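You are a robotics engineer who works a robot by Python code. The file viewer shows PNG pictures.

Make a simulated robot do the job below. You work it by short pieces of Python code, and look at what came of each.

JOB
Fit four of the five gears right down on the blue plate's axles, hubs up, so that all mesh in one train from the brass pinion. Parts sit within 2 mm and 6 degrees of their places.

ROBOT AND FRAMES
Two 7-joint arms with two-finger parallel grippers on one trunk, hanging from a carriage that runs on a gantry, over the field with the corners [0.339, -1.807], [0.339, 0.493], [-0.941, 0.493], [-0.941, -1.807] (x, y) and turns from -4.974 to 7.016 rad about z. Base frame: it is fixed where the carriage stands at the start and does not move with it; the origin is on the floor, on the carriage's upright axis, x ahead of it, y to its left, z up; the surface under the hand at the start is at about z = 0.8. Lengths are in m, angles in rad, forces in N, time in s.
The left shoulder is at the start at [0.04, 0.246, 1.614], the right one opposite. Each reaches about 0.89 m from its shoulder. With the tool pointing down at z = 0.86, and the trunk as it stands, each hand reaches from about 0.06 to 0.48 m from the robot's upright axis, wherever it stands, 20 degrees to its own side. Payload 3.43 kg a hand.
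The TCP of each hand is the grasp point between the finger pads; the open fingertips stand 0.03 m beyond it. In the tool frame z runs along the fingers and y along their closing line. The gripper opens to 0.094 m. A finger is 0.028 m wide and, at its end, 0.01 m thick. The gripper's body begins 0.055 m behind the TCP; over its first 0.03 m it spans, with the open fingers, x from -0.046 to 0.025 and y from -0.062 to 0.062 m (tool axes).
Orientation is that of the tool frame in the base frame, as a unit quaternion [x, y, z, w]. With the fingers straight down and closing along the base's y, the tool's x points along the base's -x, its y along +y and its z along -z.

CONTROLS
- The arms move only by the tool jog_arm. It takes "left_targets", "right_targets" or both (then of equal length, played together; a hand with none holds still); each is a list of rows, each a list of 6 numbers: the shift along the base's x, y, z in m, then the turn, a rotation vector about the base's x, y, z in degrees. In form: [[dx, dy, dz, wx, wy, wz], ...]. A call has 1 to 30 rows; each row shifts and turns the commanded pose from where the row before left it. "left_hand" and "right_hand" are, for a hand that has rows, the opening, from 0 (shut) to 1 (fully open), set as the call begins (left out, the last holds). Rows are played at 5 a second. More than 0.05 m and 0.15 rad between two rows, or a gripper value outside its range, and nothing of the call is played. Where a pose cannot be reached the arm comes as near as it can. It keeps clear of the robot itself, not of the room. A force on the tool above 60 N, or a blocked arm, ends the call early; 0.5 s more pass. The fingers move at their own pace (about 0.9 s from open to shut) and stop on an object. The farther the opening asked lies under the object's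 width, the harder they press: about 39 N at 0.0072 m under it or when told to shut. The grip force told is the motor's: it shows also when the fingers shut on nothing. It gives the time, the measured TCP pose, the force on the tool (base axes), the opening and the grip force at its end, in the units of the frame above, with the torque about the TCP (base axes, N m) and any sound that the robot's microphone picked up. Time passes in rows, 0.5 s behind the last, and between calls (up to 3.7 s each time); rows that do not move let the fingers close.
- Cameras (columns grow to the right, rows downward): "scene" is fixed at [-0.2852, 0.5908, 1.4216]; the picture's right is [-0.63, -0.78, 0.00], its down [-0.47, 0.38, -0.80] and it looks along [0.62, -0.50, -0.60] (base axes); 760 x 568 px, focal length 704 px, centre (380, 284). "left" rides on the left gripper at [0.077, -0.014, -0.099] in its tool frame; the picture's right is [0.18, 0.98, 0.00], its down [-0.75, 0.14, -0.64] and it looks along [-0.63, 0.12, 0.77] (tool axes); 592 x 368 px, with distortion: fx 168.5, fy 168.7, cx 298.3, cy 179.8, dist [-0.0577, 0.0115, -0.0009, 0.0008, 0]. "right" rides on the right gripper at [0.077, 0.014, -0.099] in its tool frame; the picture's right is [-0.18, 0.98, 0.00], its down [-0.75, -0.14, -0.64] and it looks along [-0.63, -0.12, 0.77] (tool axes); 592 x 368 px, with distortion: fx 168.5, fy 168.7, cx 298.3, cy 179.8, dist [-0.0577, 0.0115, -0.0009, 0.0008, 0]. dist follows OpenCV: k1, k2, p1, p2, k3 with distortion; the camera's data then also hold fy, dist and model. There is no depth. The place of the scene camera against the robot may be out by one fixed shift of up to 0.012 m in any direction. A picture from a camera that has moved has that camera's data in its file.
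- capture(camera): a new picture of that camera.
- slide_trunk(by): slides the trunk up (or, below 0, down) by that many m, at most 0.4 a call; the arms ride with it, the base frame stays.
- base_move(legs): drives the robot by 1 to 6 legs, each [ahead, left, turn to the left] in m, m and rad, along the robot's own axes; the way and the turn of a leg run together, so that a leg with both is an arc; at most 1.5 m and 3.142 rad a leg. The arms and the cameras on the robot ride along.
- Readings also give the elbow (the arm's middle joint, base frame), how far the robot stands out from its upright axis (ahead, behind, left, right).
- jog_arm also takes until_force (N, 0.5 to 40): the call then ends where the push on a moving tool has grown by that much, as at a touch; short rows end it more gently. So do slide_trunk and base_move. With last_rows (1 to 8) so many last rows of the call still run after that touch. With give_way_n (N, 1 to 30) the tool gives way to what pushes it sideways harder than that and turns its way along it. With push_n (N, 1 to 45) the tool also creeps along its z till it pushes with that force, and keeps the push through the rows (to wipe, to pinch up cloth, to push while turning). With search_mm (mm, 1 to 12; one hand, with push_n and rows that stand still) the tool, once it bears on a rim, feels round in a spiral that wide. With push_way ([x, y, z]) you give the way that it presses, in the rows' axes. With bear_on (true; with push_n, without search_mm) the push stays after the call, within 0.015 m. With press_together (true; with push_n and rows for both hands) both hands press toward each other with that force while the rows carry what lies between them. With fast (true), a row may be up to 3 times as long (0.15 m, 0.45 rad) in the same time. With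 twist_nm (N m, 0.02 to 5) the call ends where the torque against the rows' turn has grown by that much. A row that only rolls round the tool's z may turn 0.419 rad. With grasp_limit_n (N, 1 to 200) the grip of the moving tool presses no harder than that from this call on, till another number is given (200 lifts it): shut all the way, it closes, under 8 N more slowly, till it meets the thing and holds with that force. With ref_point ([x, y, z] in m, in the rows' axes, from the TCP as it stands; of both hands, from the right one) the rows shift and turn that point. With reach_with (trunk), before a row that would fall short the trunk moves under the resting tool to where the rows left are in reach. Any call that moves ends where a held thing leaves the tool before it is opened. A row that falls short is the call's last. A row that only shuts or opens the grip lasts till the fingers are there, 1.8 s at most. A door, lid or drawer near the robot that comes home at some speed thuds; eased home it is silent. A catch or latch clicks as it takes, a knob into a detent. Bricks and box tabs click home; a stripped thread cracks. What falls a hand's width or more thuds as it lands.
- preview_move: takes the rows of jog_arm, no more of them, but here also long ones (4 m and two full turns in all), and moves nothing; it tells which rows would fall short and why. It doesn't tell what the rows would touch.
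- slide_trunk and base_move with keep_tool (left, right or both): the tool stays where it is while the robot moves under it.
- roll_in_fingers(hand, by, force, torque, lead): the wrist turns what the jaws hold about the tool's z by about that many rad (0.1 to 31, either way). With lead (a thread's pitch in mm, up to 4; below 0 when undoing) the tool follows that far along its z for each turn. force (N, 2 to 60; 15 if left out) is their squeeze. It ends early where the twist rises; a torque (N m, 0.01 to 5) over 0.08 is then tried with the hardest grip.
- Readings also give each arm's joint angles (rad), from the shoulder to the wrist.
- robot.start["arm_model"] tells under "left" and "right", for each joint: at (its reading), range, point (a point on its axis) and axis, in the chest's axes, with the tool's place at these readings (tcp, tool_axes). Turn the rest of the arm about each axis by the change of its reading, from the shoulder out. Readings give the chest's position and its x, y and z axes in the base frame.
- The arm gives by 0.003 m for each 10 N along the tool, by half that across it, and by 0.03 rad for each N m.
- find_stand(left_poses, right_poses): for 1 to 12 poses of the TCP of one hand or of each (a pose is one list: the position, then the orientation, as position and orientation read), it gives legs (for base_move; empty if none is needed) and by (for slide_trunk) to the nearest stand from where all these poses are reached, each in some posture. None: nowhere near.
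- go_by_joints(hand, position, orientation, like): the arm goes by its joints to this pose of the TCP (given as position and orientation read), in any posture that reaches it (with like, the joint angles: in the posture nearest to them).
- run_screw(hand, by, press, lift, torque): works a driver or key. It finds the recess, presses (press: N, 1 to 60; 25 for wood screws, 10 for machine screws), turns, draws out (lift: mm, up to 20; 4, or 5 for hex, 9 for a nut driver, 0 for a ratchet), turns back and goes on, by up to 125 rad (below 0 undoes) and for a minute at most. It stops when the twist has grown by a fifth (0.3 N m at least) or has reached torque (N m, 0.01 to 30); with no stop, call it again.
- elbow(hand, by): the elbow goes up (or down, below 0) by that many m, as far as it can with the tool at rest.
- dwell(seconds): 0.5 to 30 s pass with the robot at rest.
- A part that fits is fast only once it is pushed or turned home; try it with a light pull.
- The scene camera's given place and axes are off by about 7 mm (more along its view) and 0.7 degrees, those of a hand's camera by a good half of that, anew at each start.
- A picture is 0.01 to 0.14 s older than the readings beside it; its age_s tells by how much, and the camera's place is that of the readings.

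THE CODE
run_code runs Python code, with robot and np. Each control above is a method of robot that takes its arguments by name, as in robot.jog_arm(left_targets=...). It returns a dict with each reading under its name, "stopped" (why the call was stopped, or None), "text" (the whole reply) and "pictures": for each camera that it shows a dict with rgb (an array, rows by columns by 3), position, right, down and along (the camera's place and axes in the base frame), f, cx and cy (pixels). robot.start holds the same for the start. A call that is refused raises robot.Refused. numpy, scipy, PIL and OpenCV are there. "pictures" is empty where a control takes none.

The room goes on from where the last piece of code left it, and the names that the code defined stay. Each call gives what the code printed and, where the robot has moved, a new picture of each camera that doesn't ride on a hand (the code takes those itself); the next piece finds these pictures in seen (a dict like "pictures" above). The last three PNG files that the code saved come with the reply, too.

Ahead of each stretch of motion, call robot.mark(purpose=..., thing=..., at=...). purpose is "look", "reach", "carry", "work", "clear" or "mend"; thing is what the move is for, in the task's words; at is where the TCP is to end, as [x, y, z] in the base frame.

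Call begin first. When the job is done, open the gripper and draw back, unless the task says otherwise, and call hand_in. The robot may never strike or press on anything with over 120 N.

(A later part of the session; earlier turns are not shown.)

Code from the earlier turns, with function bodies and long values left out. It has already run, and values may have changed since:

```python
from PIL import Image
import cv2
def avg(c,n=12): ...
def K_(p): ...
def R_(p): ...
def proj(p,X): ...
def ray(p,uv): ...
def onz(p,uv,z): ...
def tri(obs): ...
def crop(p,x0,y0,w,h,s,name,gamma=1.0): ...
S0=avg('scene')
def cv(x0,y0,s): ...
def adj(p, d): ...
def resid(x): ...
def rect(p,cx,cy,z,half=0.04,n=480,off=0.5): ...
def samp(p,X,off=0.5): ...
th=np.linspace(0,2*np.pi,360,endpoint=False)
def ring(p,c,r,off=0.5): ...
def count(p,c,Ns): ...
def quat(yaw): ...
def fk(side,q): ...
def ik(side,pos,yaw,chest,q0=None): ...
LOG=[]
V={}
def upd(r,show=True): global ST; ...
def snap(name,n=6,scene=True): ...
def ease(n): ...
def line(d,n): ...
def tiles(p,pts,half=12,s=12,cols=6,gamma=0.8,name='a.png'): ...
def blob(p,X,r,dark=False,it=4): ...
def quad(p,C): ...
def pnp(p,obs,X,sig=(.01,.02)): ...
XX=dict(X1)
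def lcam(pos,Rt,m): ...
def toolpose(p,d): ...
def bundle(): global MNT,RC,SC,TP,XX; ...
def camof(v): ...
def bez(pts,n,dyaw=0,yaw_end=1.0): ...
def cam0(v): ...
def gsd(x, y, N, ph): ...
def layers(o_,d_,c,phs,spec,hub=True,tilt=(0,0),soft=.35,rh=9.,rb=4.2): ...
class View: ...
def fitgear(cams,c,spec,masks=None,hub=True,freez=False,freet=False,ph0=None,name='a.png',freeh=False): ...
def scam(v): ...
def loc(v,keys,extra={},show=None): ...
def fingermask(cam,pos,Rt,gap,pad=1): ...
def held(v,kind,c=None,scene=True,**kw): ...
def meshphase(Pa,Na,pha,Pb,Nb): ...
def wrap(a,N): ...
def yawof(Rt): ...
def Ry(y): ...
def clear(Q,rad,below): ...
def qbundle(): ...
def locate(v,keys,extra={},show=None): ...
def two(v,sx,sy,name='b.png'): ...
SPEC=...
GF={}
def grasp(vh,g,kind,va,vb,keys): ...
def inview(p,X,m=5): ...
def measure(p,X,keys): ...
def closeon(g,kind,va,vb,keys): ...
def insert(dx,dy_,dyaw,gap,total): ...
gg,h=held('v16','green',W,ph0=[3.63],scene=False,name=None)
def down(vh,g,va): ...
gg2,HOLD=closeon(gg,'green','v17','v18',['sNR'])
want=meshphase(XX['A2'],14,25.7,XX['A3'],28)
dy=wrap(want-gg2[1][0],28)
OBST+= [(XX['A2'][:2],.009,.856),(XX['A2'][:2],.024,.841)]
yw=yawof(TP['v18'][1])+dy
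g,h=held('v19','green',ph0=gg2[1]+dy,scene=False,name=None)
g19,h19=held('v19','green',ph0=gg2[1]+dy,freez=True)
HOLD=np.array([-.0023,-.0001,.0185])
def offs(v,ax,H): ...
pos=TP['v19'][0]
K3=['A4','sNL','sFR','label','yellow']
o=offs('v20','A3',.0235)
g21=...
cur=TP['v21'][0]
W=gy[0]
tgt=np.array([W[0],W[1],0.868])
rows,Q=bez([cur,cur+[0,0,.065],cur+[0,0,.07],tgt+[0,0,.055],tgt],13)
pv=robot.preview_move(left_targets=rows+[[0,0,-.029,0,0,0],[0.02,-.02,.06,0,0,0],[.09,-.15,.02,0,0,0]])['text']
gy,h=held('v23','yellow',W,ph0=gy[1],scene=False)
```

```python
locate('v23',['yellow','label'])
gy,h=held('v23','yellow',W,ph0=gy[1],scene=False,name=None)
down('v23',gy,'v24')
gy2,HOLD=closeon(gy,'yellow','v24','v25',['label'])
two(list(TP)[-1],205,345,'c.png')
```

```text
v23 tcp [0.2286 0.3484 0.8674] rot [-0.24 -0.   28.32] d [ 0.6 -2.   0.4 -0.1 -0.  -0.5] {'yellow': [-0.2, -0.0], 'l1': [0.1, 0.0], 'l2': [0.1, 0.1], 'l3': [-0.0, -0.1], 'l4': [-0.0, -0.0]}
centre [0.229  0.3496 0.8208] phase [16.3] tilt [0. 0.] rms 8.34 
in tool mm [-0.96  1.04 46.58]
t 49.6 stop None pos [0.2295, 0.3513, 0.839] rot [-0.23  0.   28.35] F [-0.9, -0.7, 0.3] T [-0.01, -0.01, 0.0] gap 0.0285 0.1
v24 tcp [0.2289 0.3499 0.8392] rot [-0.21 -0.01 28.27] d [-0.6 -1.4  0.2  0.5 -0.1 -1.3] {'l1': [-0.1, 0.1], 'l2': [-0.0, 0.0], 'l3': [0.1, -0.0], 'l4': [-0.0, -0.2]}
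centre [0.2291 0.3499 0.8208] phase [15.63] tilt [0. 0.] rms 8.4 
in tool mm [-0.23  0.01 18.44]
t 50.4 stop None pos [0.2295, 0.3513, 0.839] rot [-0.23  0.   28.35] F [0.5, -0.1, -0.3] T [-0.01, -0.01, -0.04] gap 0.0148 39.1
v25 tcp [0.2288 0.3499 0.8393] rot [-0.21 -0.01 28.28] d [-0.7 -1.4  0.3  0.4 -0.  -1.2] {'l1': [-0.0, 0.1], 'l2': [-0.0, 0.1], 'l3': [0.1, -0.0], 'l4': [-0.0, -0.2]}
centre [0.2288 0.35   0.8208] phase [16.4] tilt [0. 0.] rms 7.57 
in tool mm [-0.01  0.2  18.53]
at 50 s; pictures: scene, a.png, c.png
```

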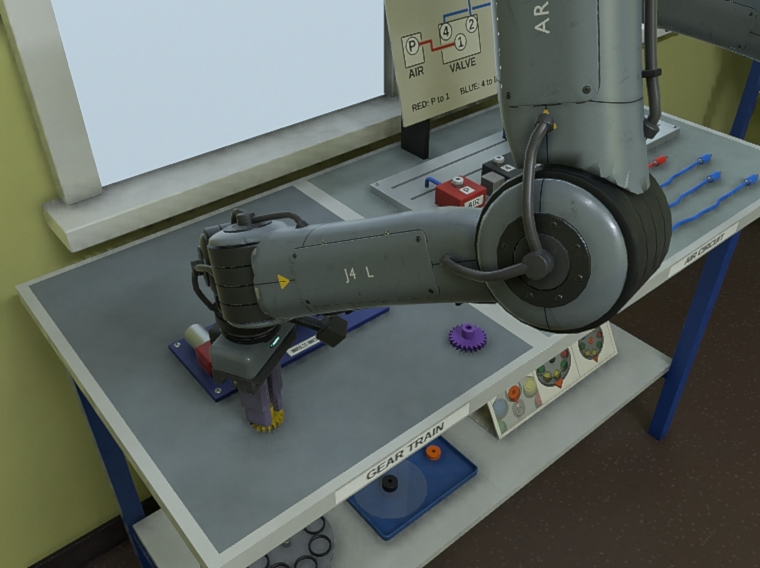

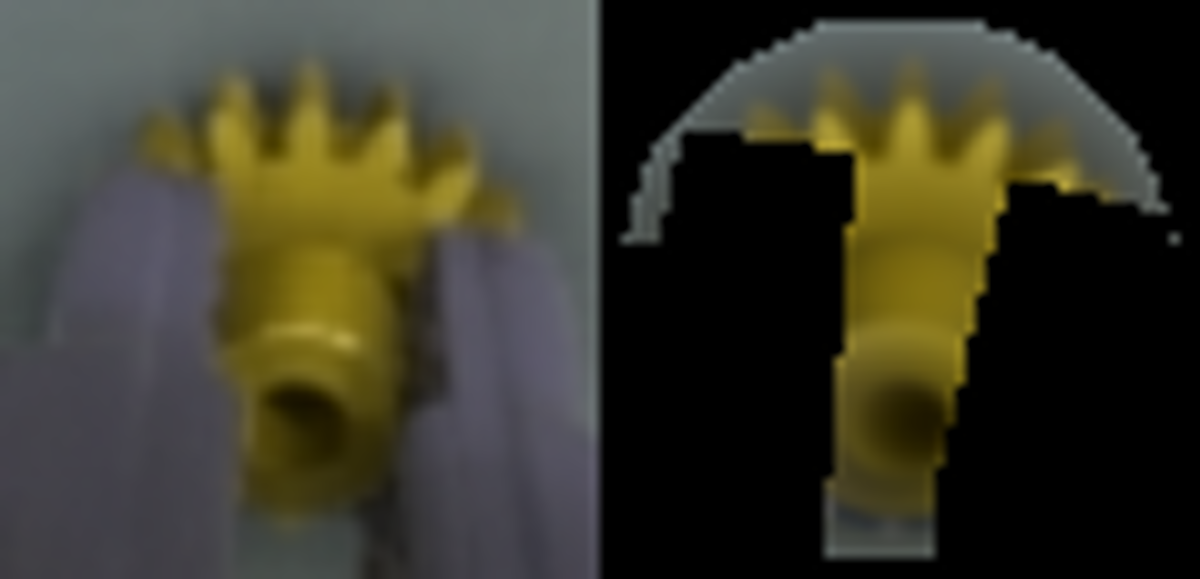

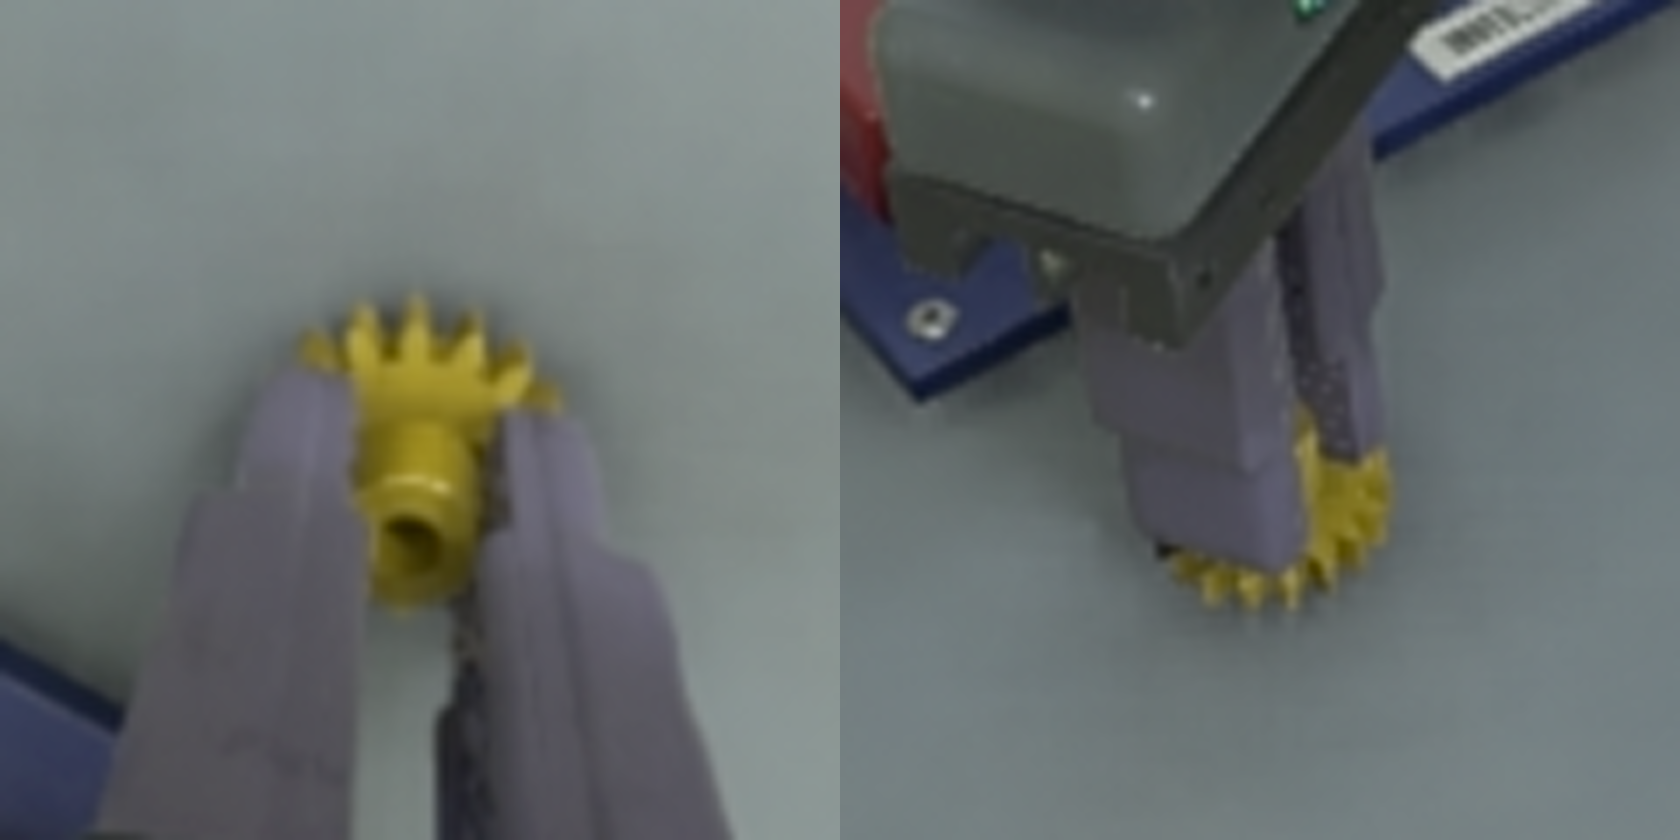

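```python
HOLD=np.array([-.0001,0.00005,.0185])
want=meshphase(XX['A3'],28,-1.0,XX['A4'],18); dy=wrap(want-16.3,18); print(want,dy)
OB_=OBST; OBST=[o for i,o in enumerate(OB_) if i!=6]+[(XX['A3'][:2],.03,.841),(XX['A3'][:2],.009,.855)]
cur=TP['v25'][0]; yw=yawof(TP['v25'][1])+dy
tgt=XX['A4']-Ry(yw)@(HOLD+[0,0,.0235])+[0,0,.009]
rows,Q=bez([cur,cur+[0,0,.08],tgt+[0,0,.045],tgt],13,dy,0.8); print(Q,clear(Q,.024,.0425))
pv=robot.preview_move(left_targets=rows+[[0,0,-.04,0,0,0]])['text']; print(pv)
assert clear(Q,.024,.0425).min()>5 and 'short' not in pv
robot.mark(purpose='carry',thing='yellow gear to the fourth axle',at=[float(tgt[0]),float(tgt[1]),0.873])
upd(robot.jog_arm(left_targets=rows)); snap('v26'); print(tgt)
crop(V['v26'],0,0,592,368,3,'c.png'); two('v26',260,225)
K4=['sNL','sNR','sFR','label']
o26=locate('v26',K4)
g,h=held('v26','yellow',ph0=[16.3+dy],scene=False,name=None); print('off',(g[0]-XX['A4'])*1e3)
g26,h26=held('v26','yellow',ph0=[16.3+dy],freez=True); print('off',(g26[0]-XX['A4'])*1e3,wrap(g26[1][0]-want,18))
o=offs('v26','A4',.0235)
```

```text
4.587357898507719 8.287357898507718
[[0.2288 0.3499 0.8393]
 [0.2289 0.3498 0.8436]
 [0.2303 0.3476 0.8551]
 [0.2348 0.3403 0.8709]
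 [0.2433 0.3267 0.8871]
 [0.2549 0.3081 0.9016]
 [0.2685 0.2863 0.9135]
 [0.2831 0.2628 0.9225]
 [0.2978 0.2393 0.9284]
 [0.3116 0.2171 0.931 ]
 [0.3237 0.1978 0.9299]
 [0.3327 0.1832 0.9246]
 [0.3368 0.1767 0.9159]
 [0.3371 0.1762 0.9117]] [45.1 28.4 15.1  6.7 38.1 41.  25.1 29.7 28.2 14.2]
every row is in reach
t 53.4 stop None pos [0.3367, 0.1772, 0.9124] rot [ 0.    0.12 36.62] F [0.4, 0.1, 0.5] T [-0.01, -0.01, 0.04] gap 0.0148 38.7
[0.3371 0.1762 0.9117]
v26 tcp [0.3374 0.1765 0.9123] rot [ 0.01  0.1  36.61] d [ 0.7 -0.7 -0.1  0.2 -0.2 -0.2] {'sNL': [0.0, 0.4], 'sNR': [0.1, 0.0], 'sFR': [-0.0, 0.1], 'l1': [-0.0, -0.1], 'l2': [-0.1, -0.0], 'l3': [-0.1, -0.0], 'l4': [0.0, -0.1]}
centre [0.3373 0.1772 0.8938] phase [25.14] tilt [0. 0.] rms 10.93 
in tool mm [-0.38  0.62 18.5 ]
off [ 0.1421  0.9883 33.0406]
centre [0.3366 0.1765 0.8962] phase [25.28] tilt [0. 0.] rms 11.73 
in tool mm [ 0.67  0.46 16.05]
off [-0.602   0.2301 35.4914] 0.6946010135491889
off [0.22 0.35 9.54]
at 53 s; pictures: scene, c.png, b.png, a.png
```

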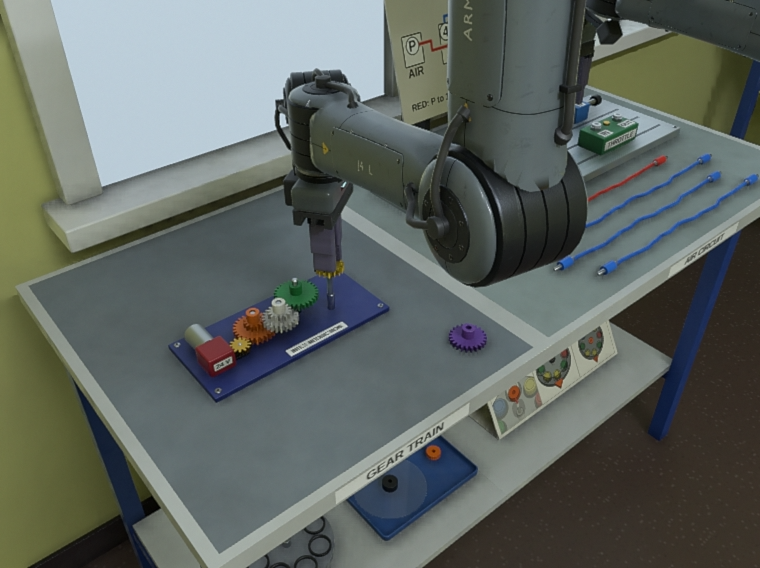

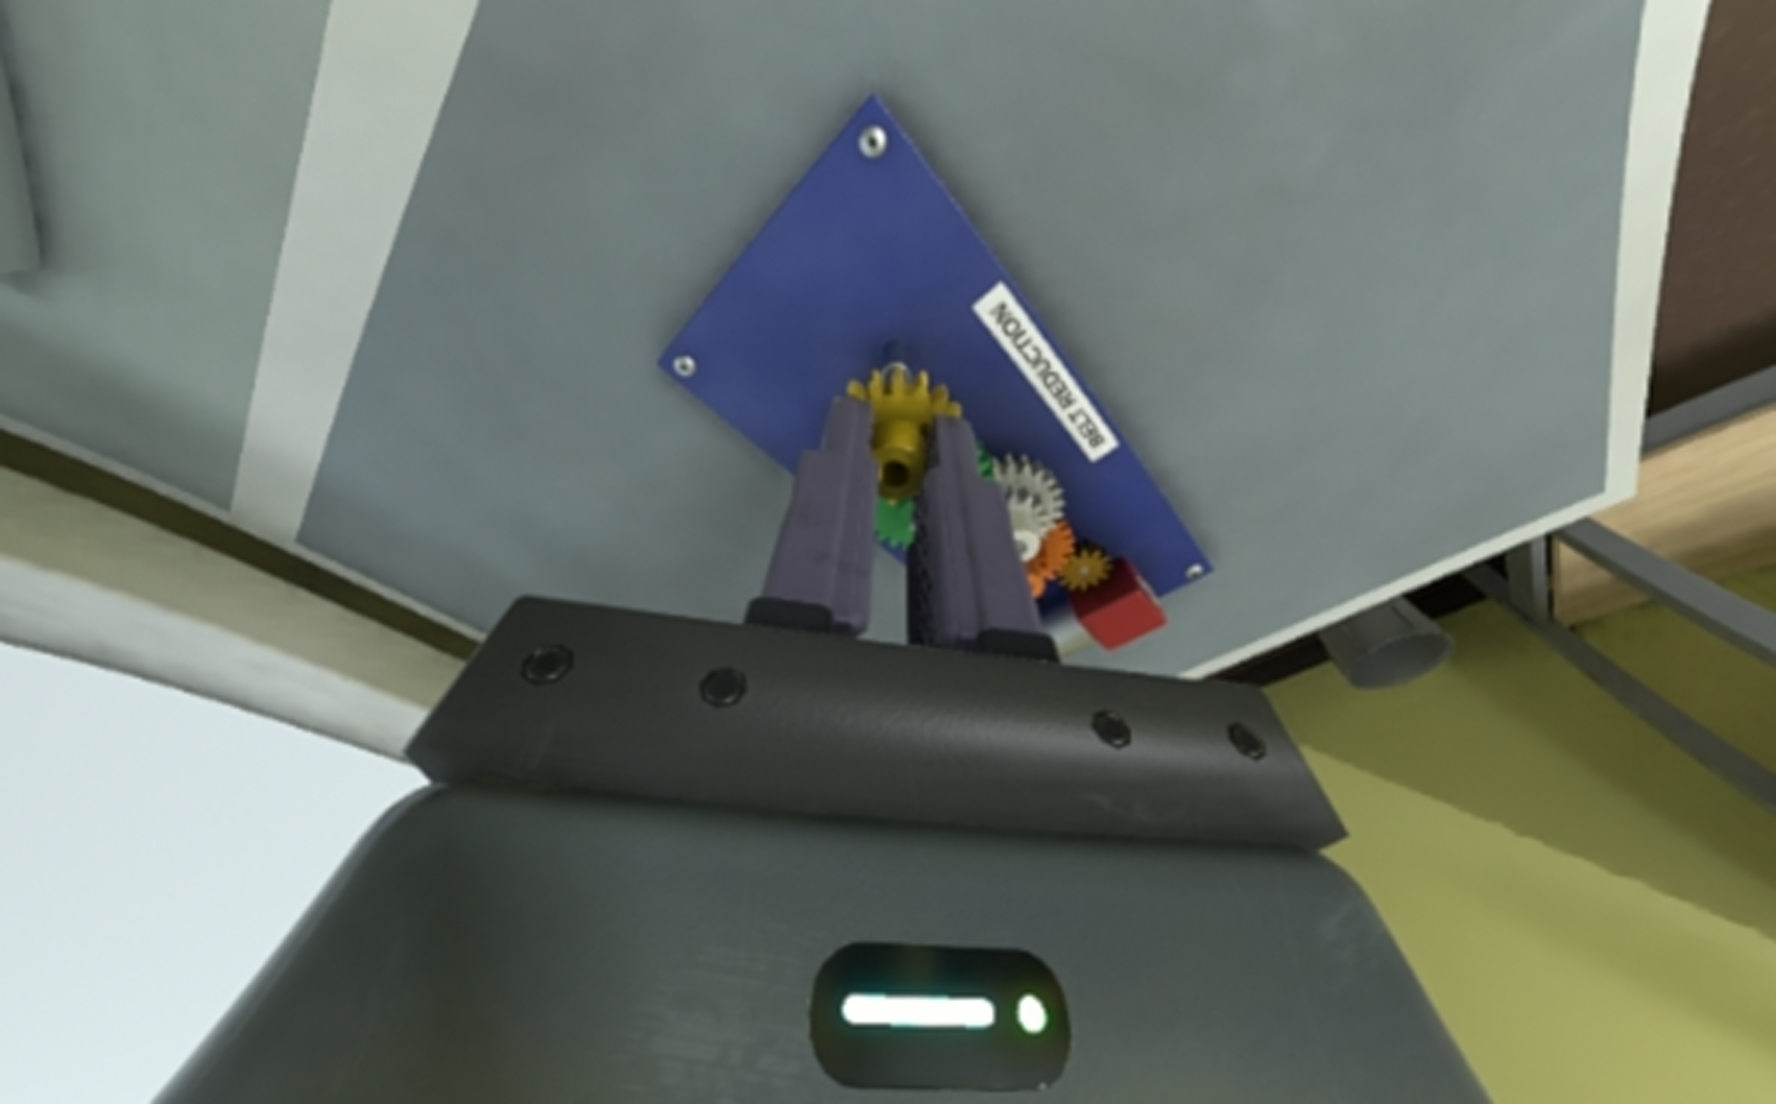

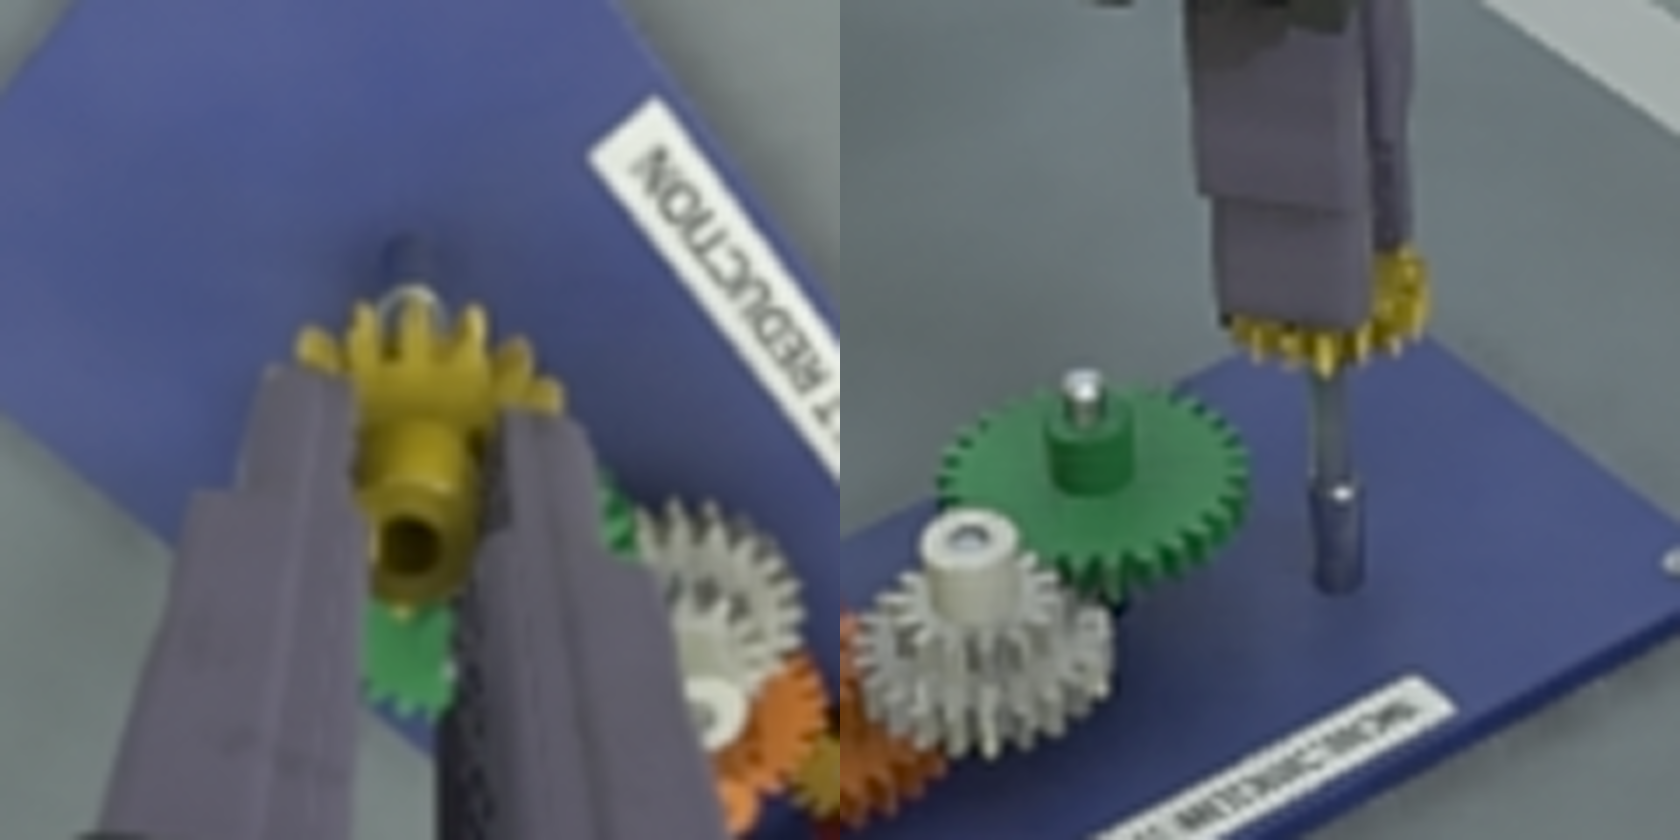

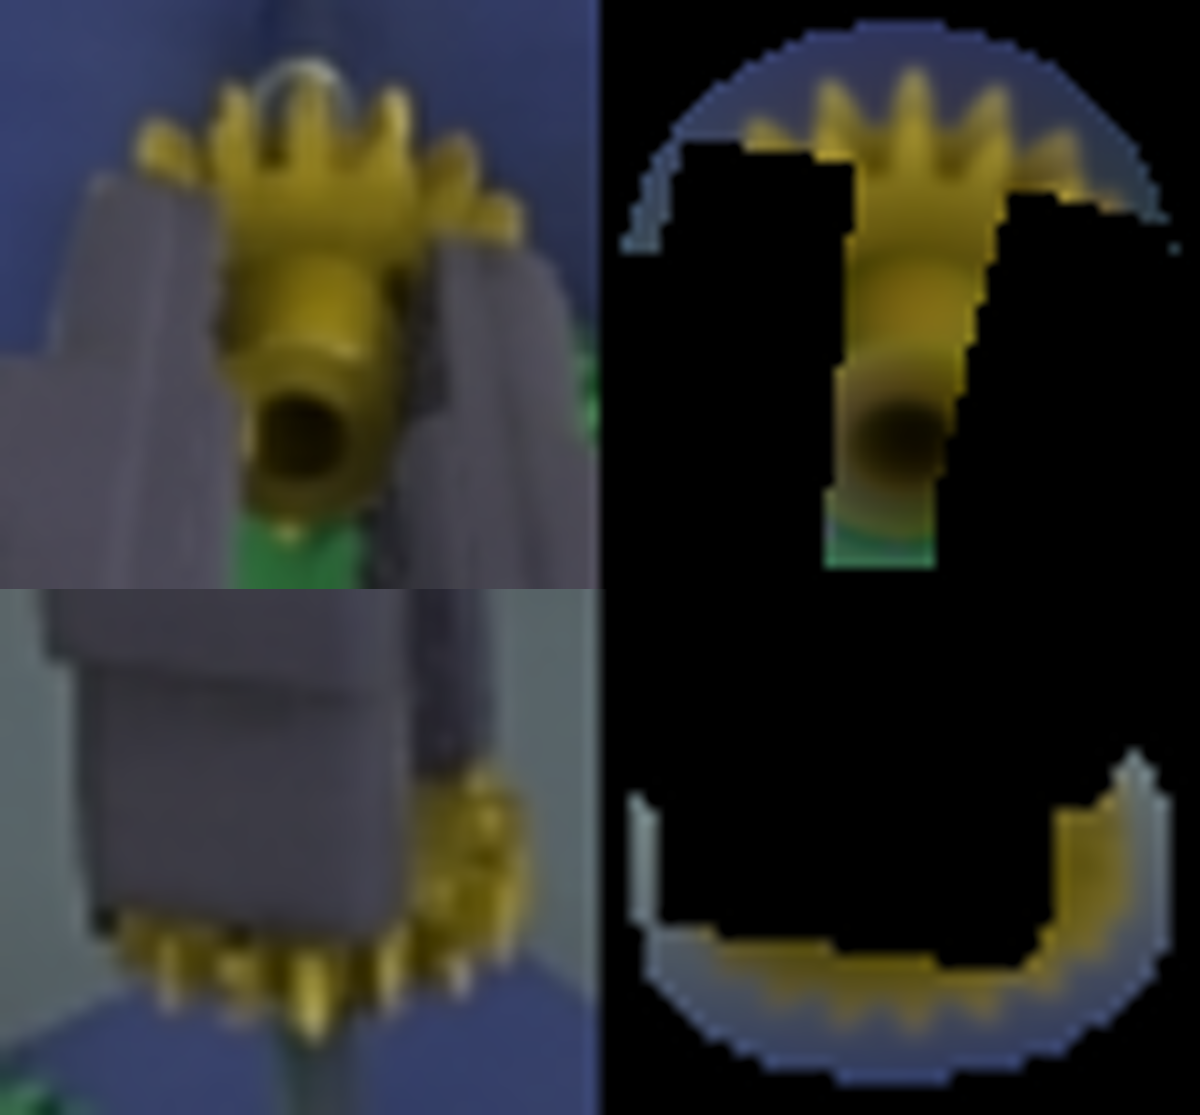

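```python
q=scam('v26'); m=np.ones(q['rgb'].shape[:2],np.uint8)
for r_,z in[(.011,.855),(.011,.848),(.018,.841),(.026,.831)]:
    cv2.fillConvexPoly(m,cv2.convexHull(proj(q,np.c_[XX['A2'][0]+r_*np.cos(th),XX['A2'][1]+r_*np.sin(th),np.full(360,z)]).astype(np.int32)),0)
gs=fitgear([q],np.r_[XX['A3'][:2],.8542],SPEC['green'],masks=[m>0],name=None)
assert abs(wrap(gs[1][0]+1.0,28))<1
insert(-o[0],-o[1],0,o[2],TP['v26'][0][2]-0.8725+.0042)
snap('v27'); locate('v27',['sNR','sFR','label']); offs('v27','A4',0)
two('v27',260,240)
```

```text
centre [0.3596 0.2157 0.8542] phase [-1.] tilt [0. 0.] rms 10.77 
15 rows
t 57.1 stop stopped in row 15 (left hand): the force on the tool changed by as much as was asked; the commanded pose now lies on the row's line, as far along as the tool got pos [0.3378, 0.1768, 0.8718] rot [-0.12  0.   36.62] F [0.6, 0.2, 0.5] T [-0.02, 0.01, -0.01] gap 0.0148 39.1
v27 tcp [0.3373 0.1763 0.8716] rot [-0.07  0.   36.58] d [-0.5 -0.5 -0.2  0.7  0.3 -0.6] {'sNR': [0.0, 0.1], 'sFR': [0.0, -0.1], 'l1': [0.1, 0.1], 'l2': [-0.0, 0.2], 'l3': [-0.0, -0.1], 'l4': [-0.1, -0.1]}
off [ 0.19  0.16 -7.63]
at 57 s; pictures: scene, b.png
```

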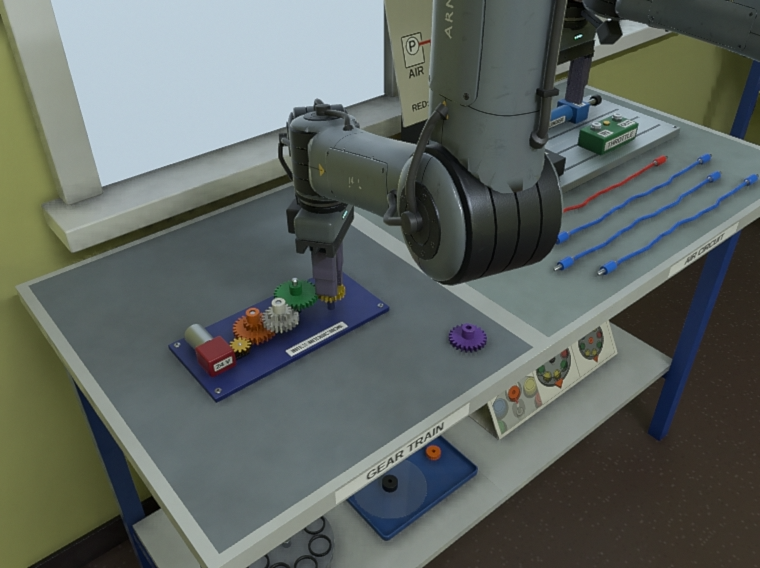

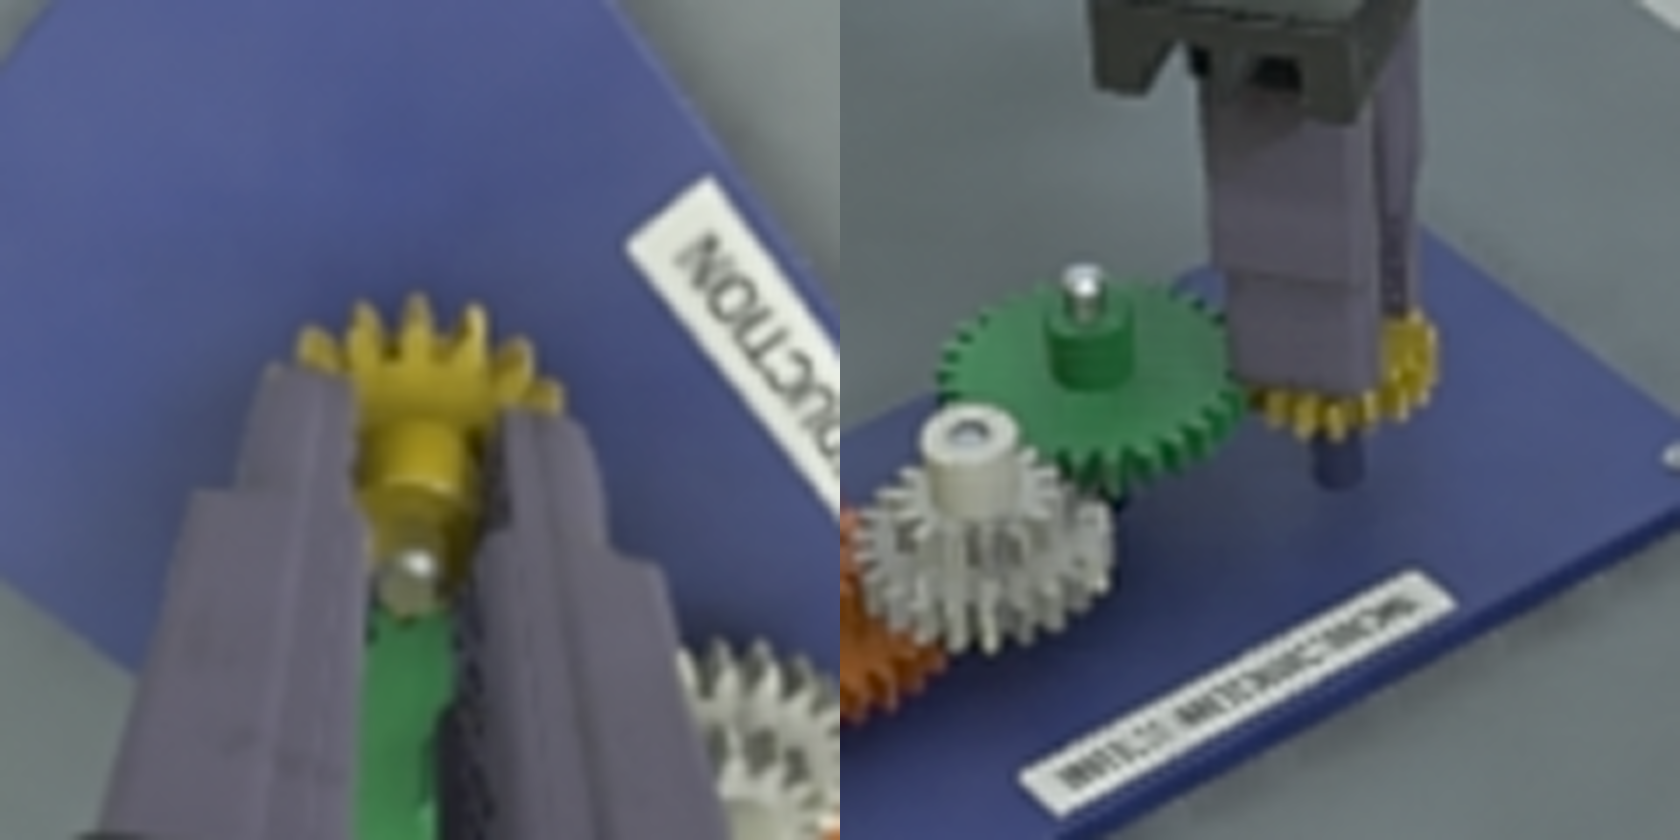

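```python
cur=TP['v27'][0]; tgt=np.array([0.35,0.22,1.0])
rows,Q=bez([cur,cur+[0,0,.06],cur+[0,0,.085],tgt],8)
pv=robot.preview_move(left_targets=rows)['text']; print(pv); assert 'short' not in pv
robot.mark(purpose='clear',thing='yellow gear',at=tgt.tolist())
upd(robot.jog_arm(left_targets=[[0]*6],left_hand=0.32))
r=upd(robot.jog_arm(left_targets=rows,left_hand=1.0)); snap('v28',10)
locate('v28',['sNR','sFR','label'])
q=camof('v28'); s_=scam('v28')
Image.fromarray(np.hstack([rect(q,.345,.245,.835,half=.095,n=900),crop(V['v28_s'],215,250,150,150,6,None,0.8)])).save('a.png')
pts={k:np.r_[XX[a][:2],z] for k,a,z in[('orange','A1',.8445),('white','A2',.8543),('green','A3',.8541),('yellow','A4',.8541)]}
im=crop(V['v28_s'],220,265,140,100,12,None,0.8).copy()
for k,c in pts.items():
    for r_,z in[(.009,0)]+[((N+2)/1e3,z1/1e3) for N,z1,_ in SPEC[k][:1]]:
        uv=(proj(s_,np.c_[c[0]+r_*np.cos(th),c[1]+r_*np.sin(th),np.full(360,c[2]+z)])-[220,265])*12
        cv2.polylines(im,[uv.astype(np.int32)],True,(255,0,0),1)
Image.fromarray(im).save('b.png')
print(fitgear([s_],GF['purple'][0],SPEC['purple'],ph0=GF['purple'][1],name=None)[0],GF['purple'][0])
print([l['text'] for l in LOG if any(w in l['text'].lower() for w in('sound','thud','heard','click'))])
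d=np.abs(V['v28_s']['rgbf']-S0['rgbf']).max(2); Image.fromarray(np.clip(d*4,0,255).astype(np.uint8)).save('c.png')
```

```text
every row is in reach
t 57.8 stop None pos [0.3377, 0.1768, 0.8718] rot [ 0.    0.12 36.62] F [0.1, -0.3, -0.5] T [0.0, -0.02, 0.0] gap 0.0301 0.0
t 59.9 stop None pos [0.3484, 0.2206, 0.9994] rot [-0.12  0.   36.62] F [0.2, 0.7, -0.3] T [0.0, -0.04, -0.01] gap 0.0935 0.1
v28 tcp [0.3489 0.2193 1.0003] rot [-0.13 -0.   36.6 ] d [ 0.5 -1.3  0.9 -0.3 -0.2 -0.2] {'sFR': [-0.1, 0.0], 'l1': [0.1, -0.0], 'l2': [-0.1, 0.1], 'l3': [0.0, -0.0], 'l4': [0.0, -0.0]}
centre [0.1782 0.0725 0.8208] phase [11.7] tilt [0. 0.] rms 7.12 
[0.1781 0.0725 0.8208] [0.1781 0.0725 0.8208]
[]
at 60 s; pictures: scene, a.png, b.png, c.png
```

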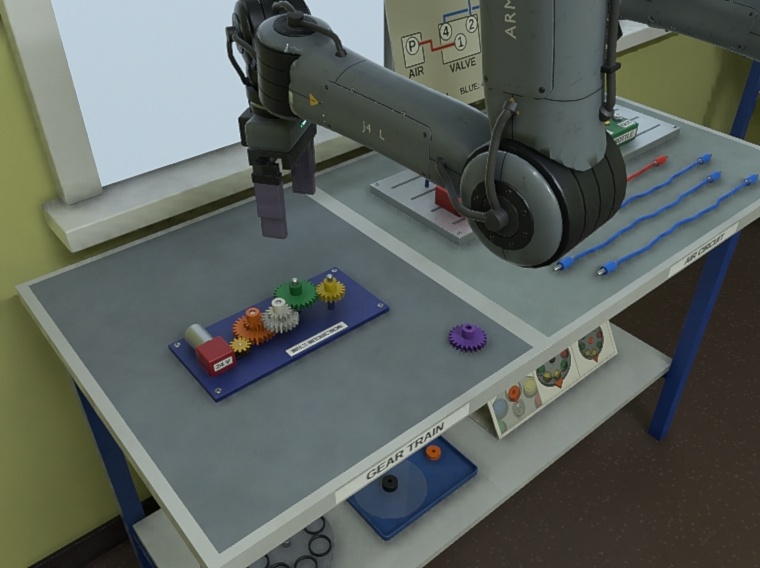

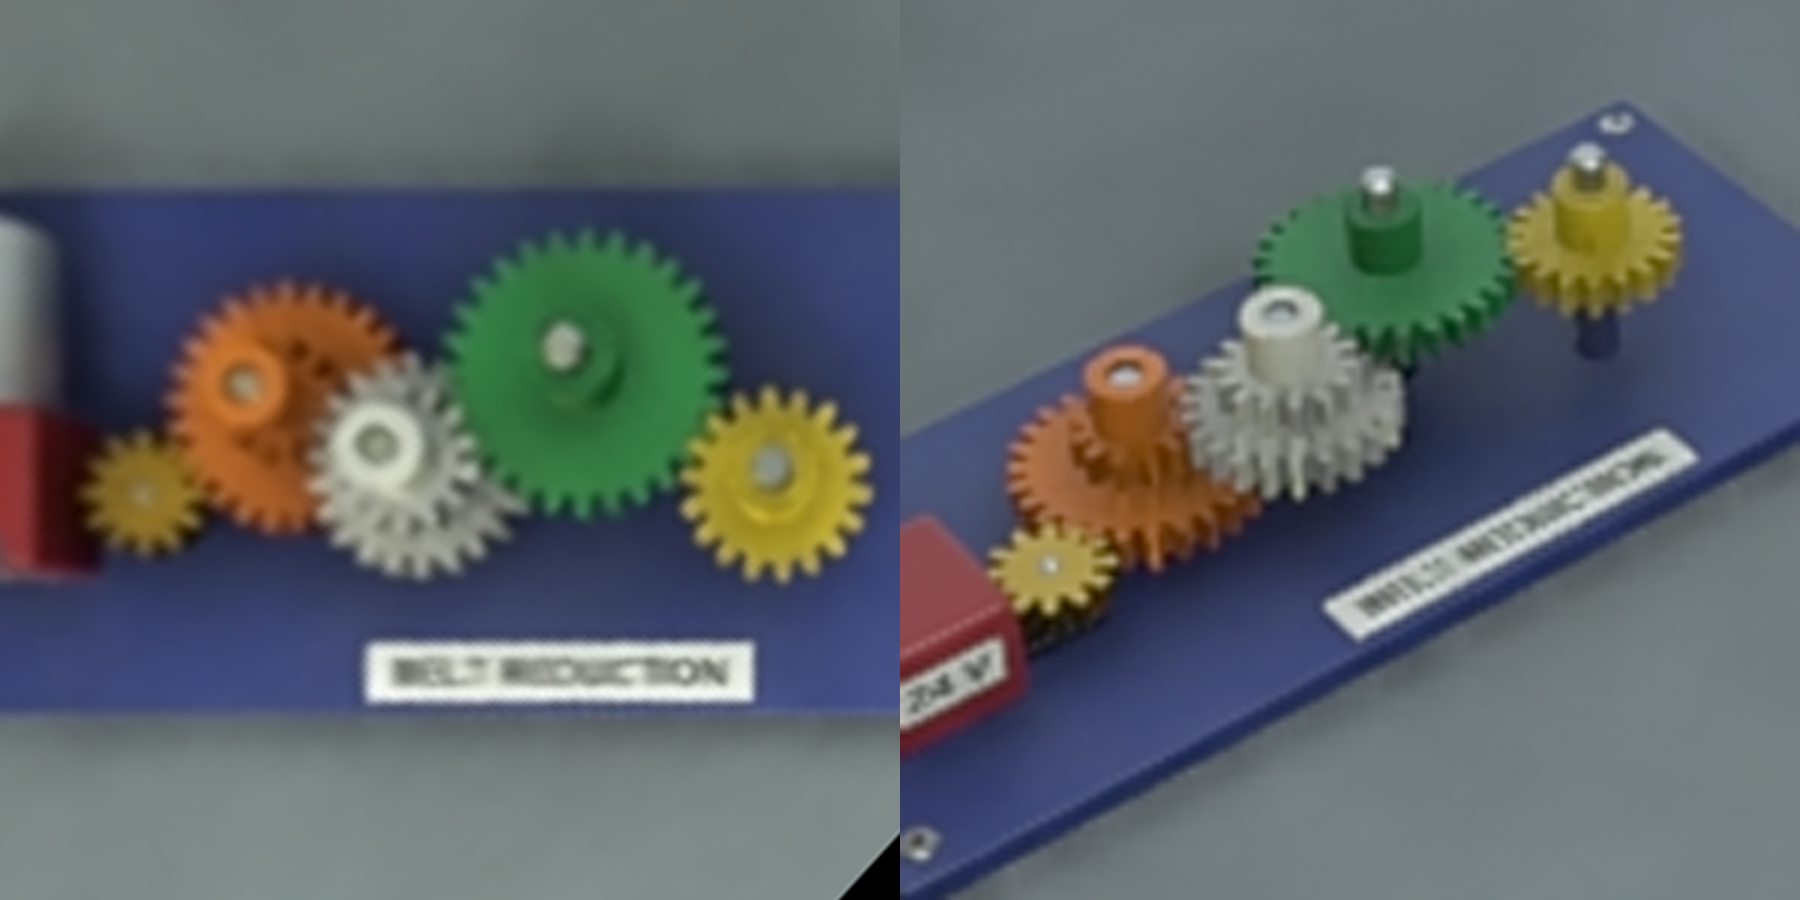

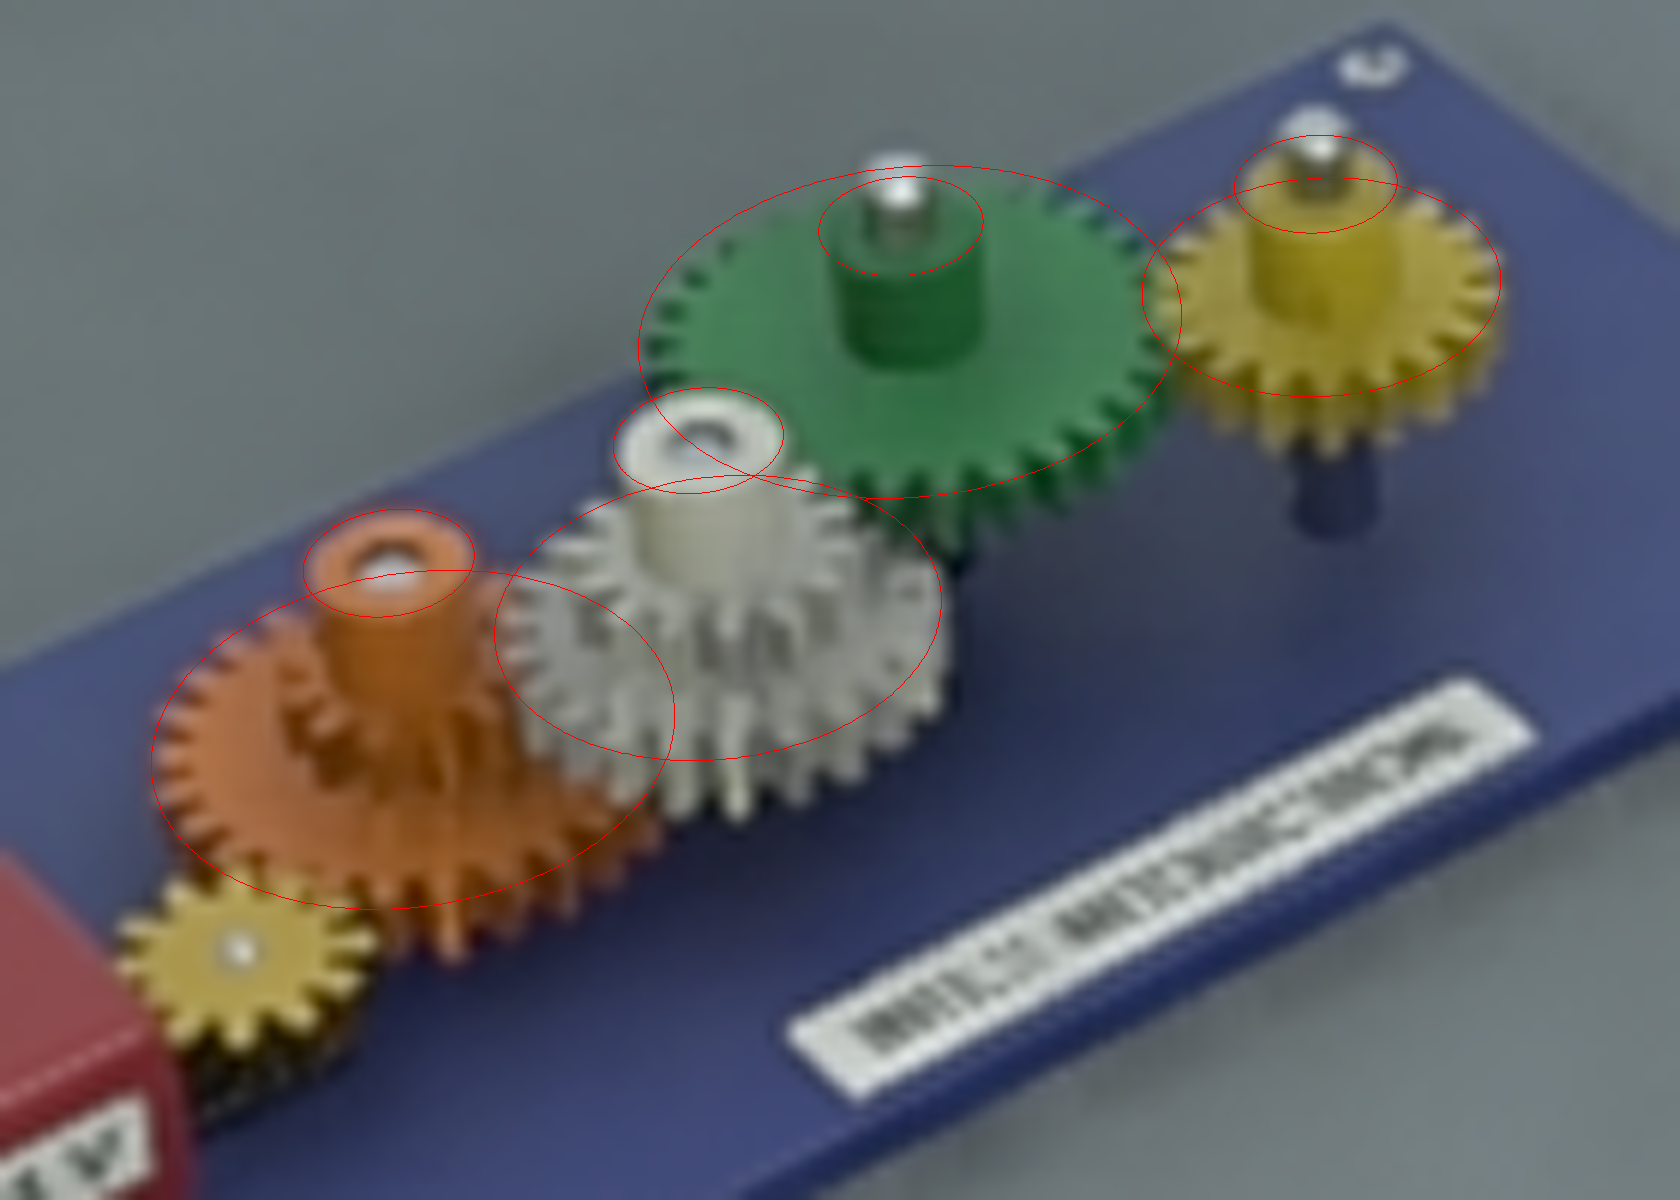

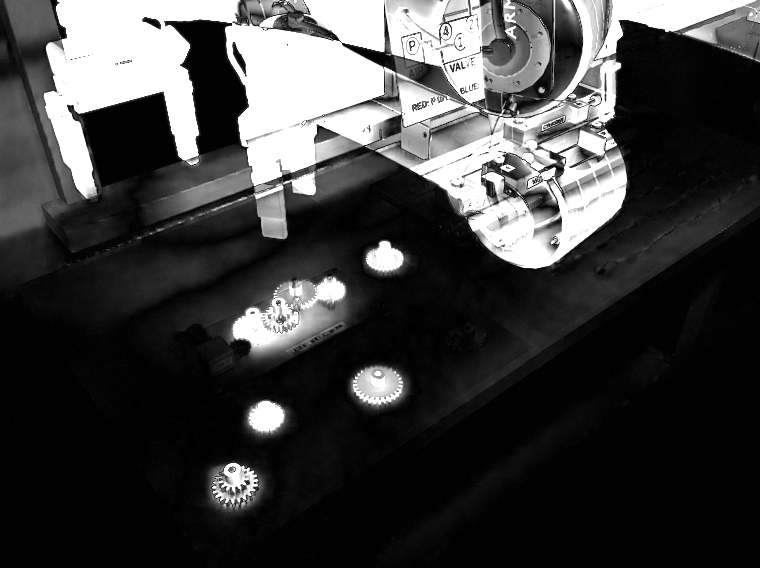

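Request:
hand_in()

```text
Handed in.
```

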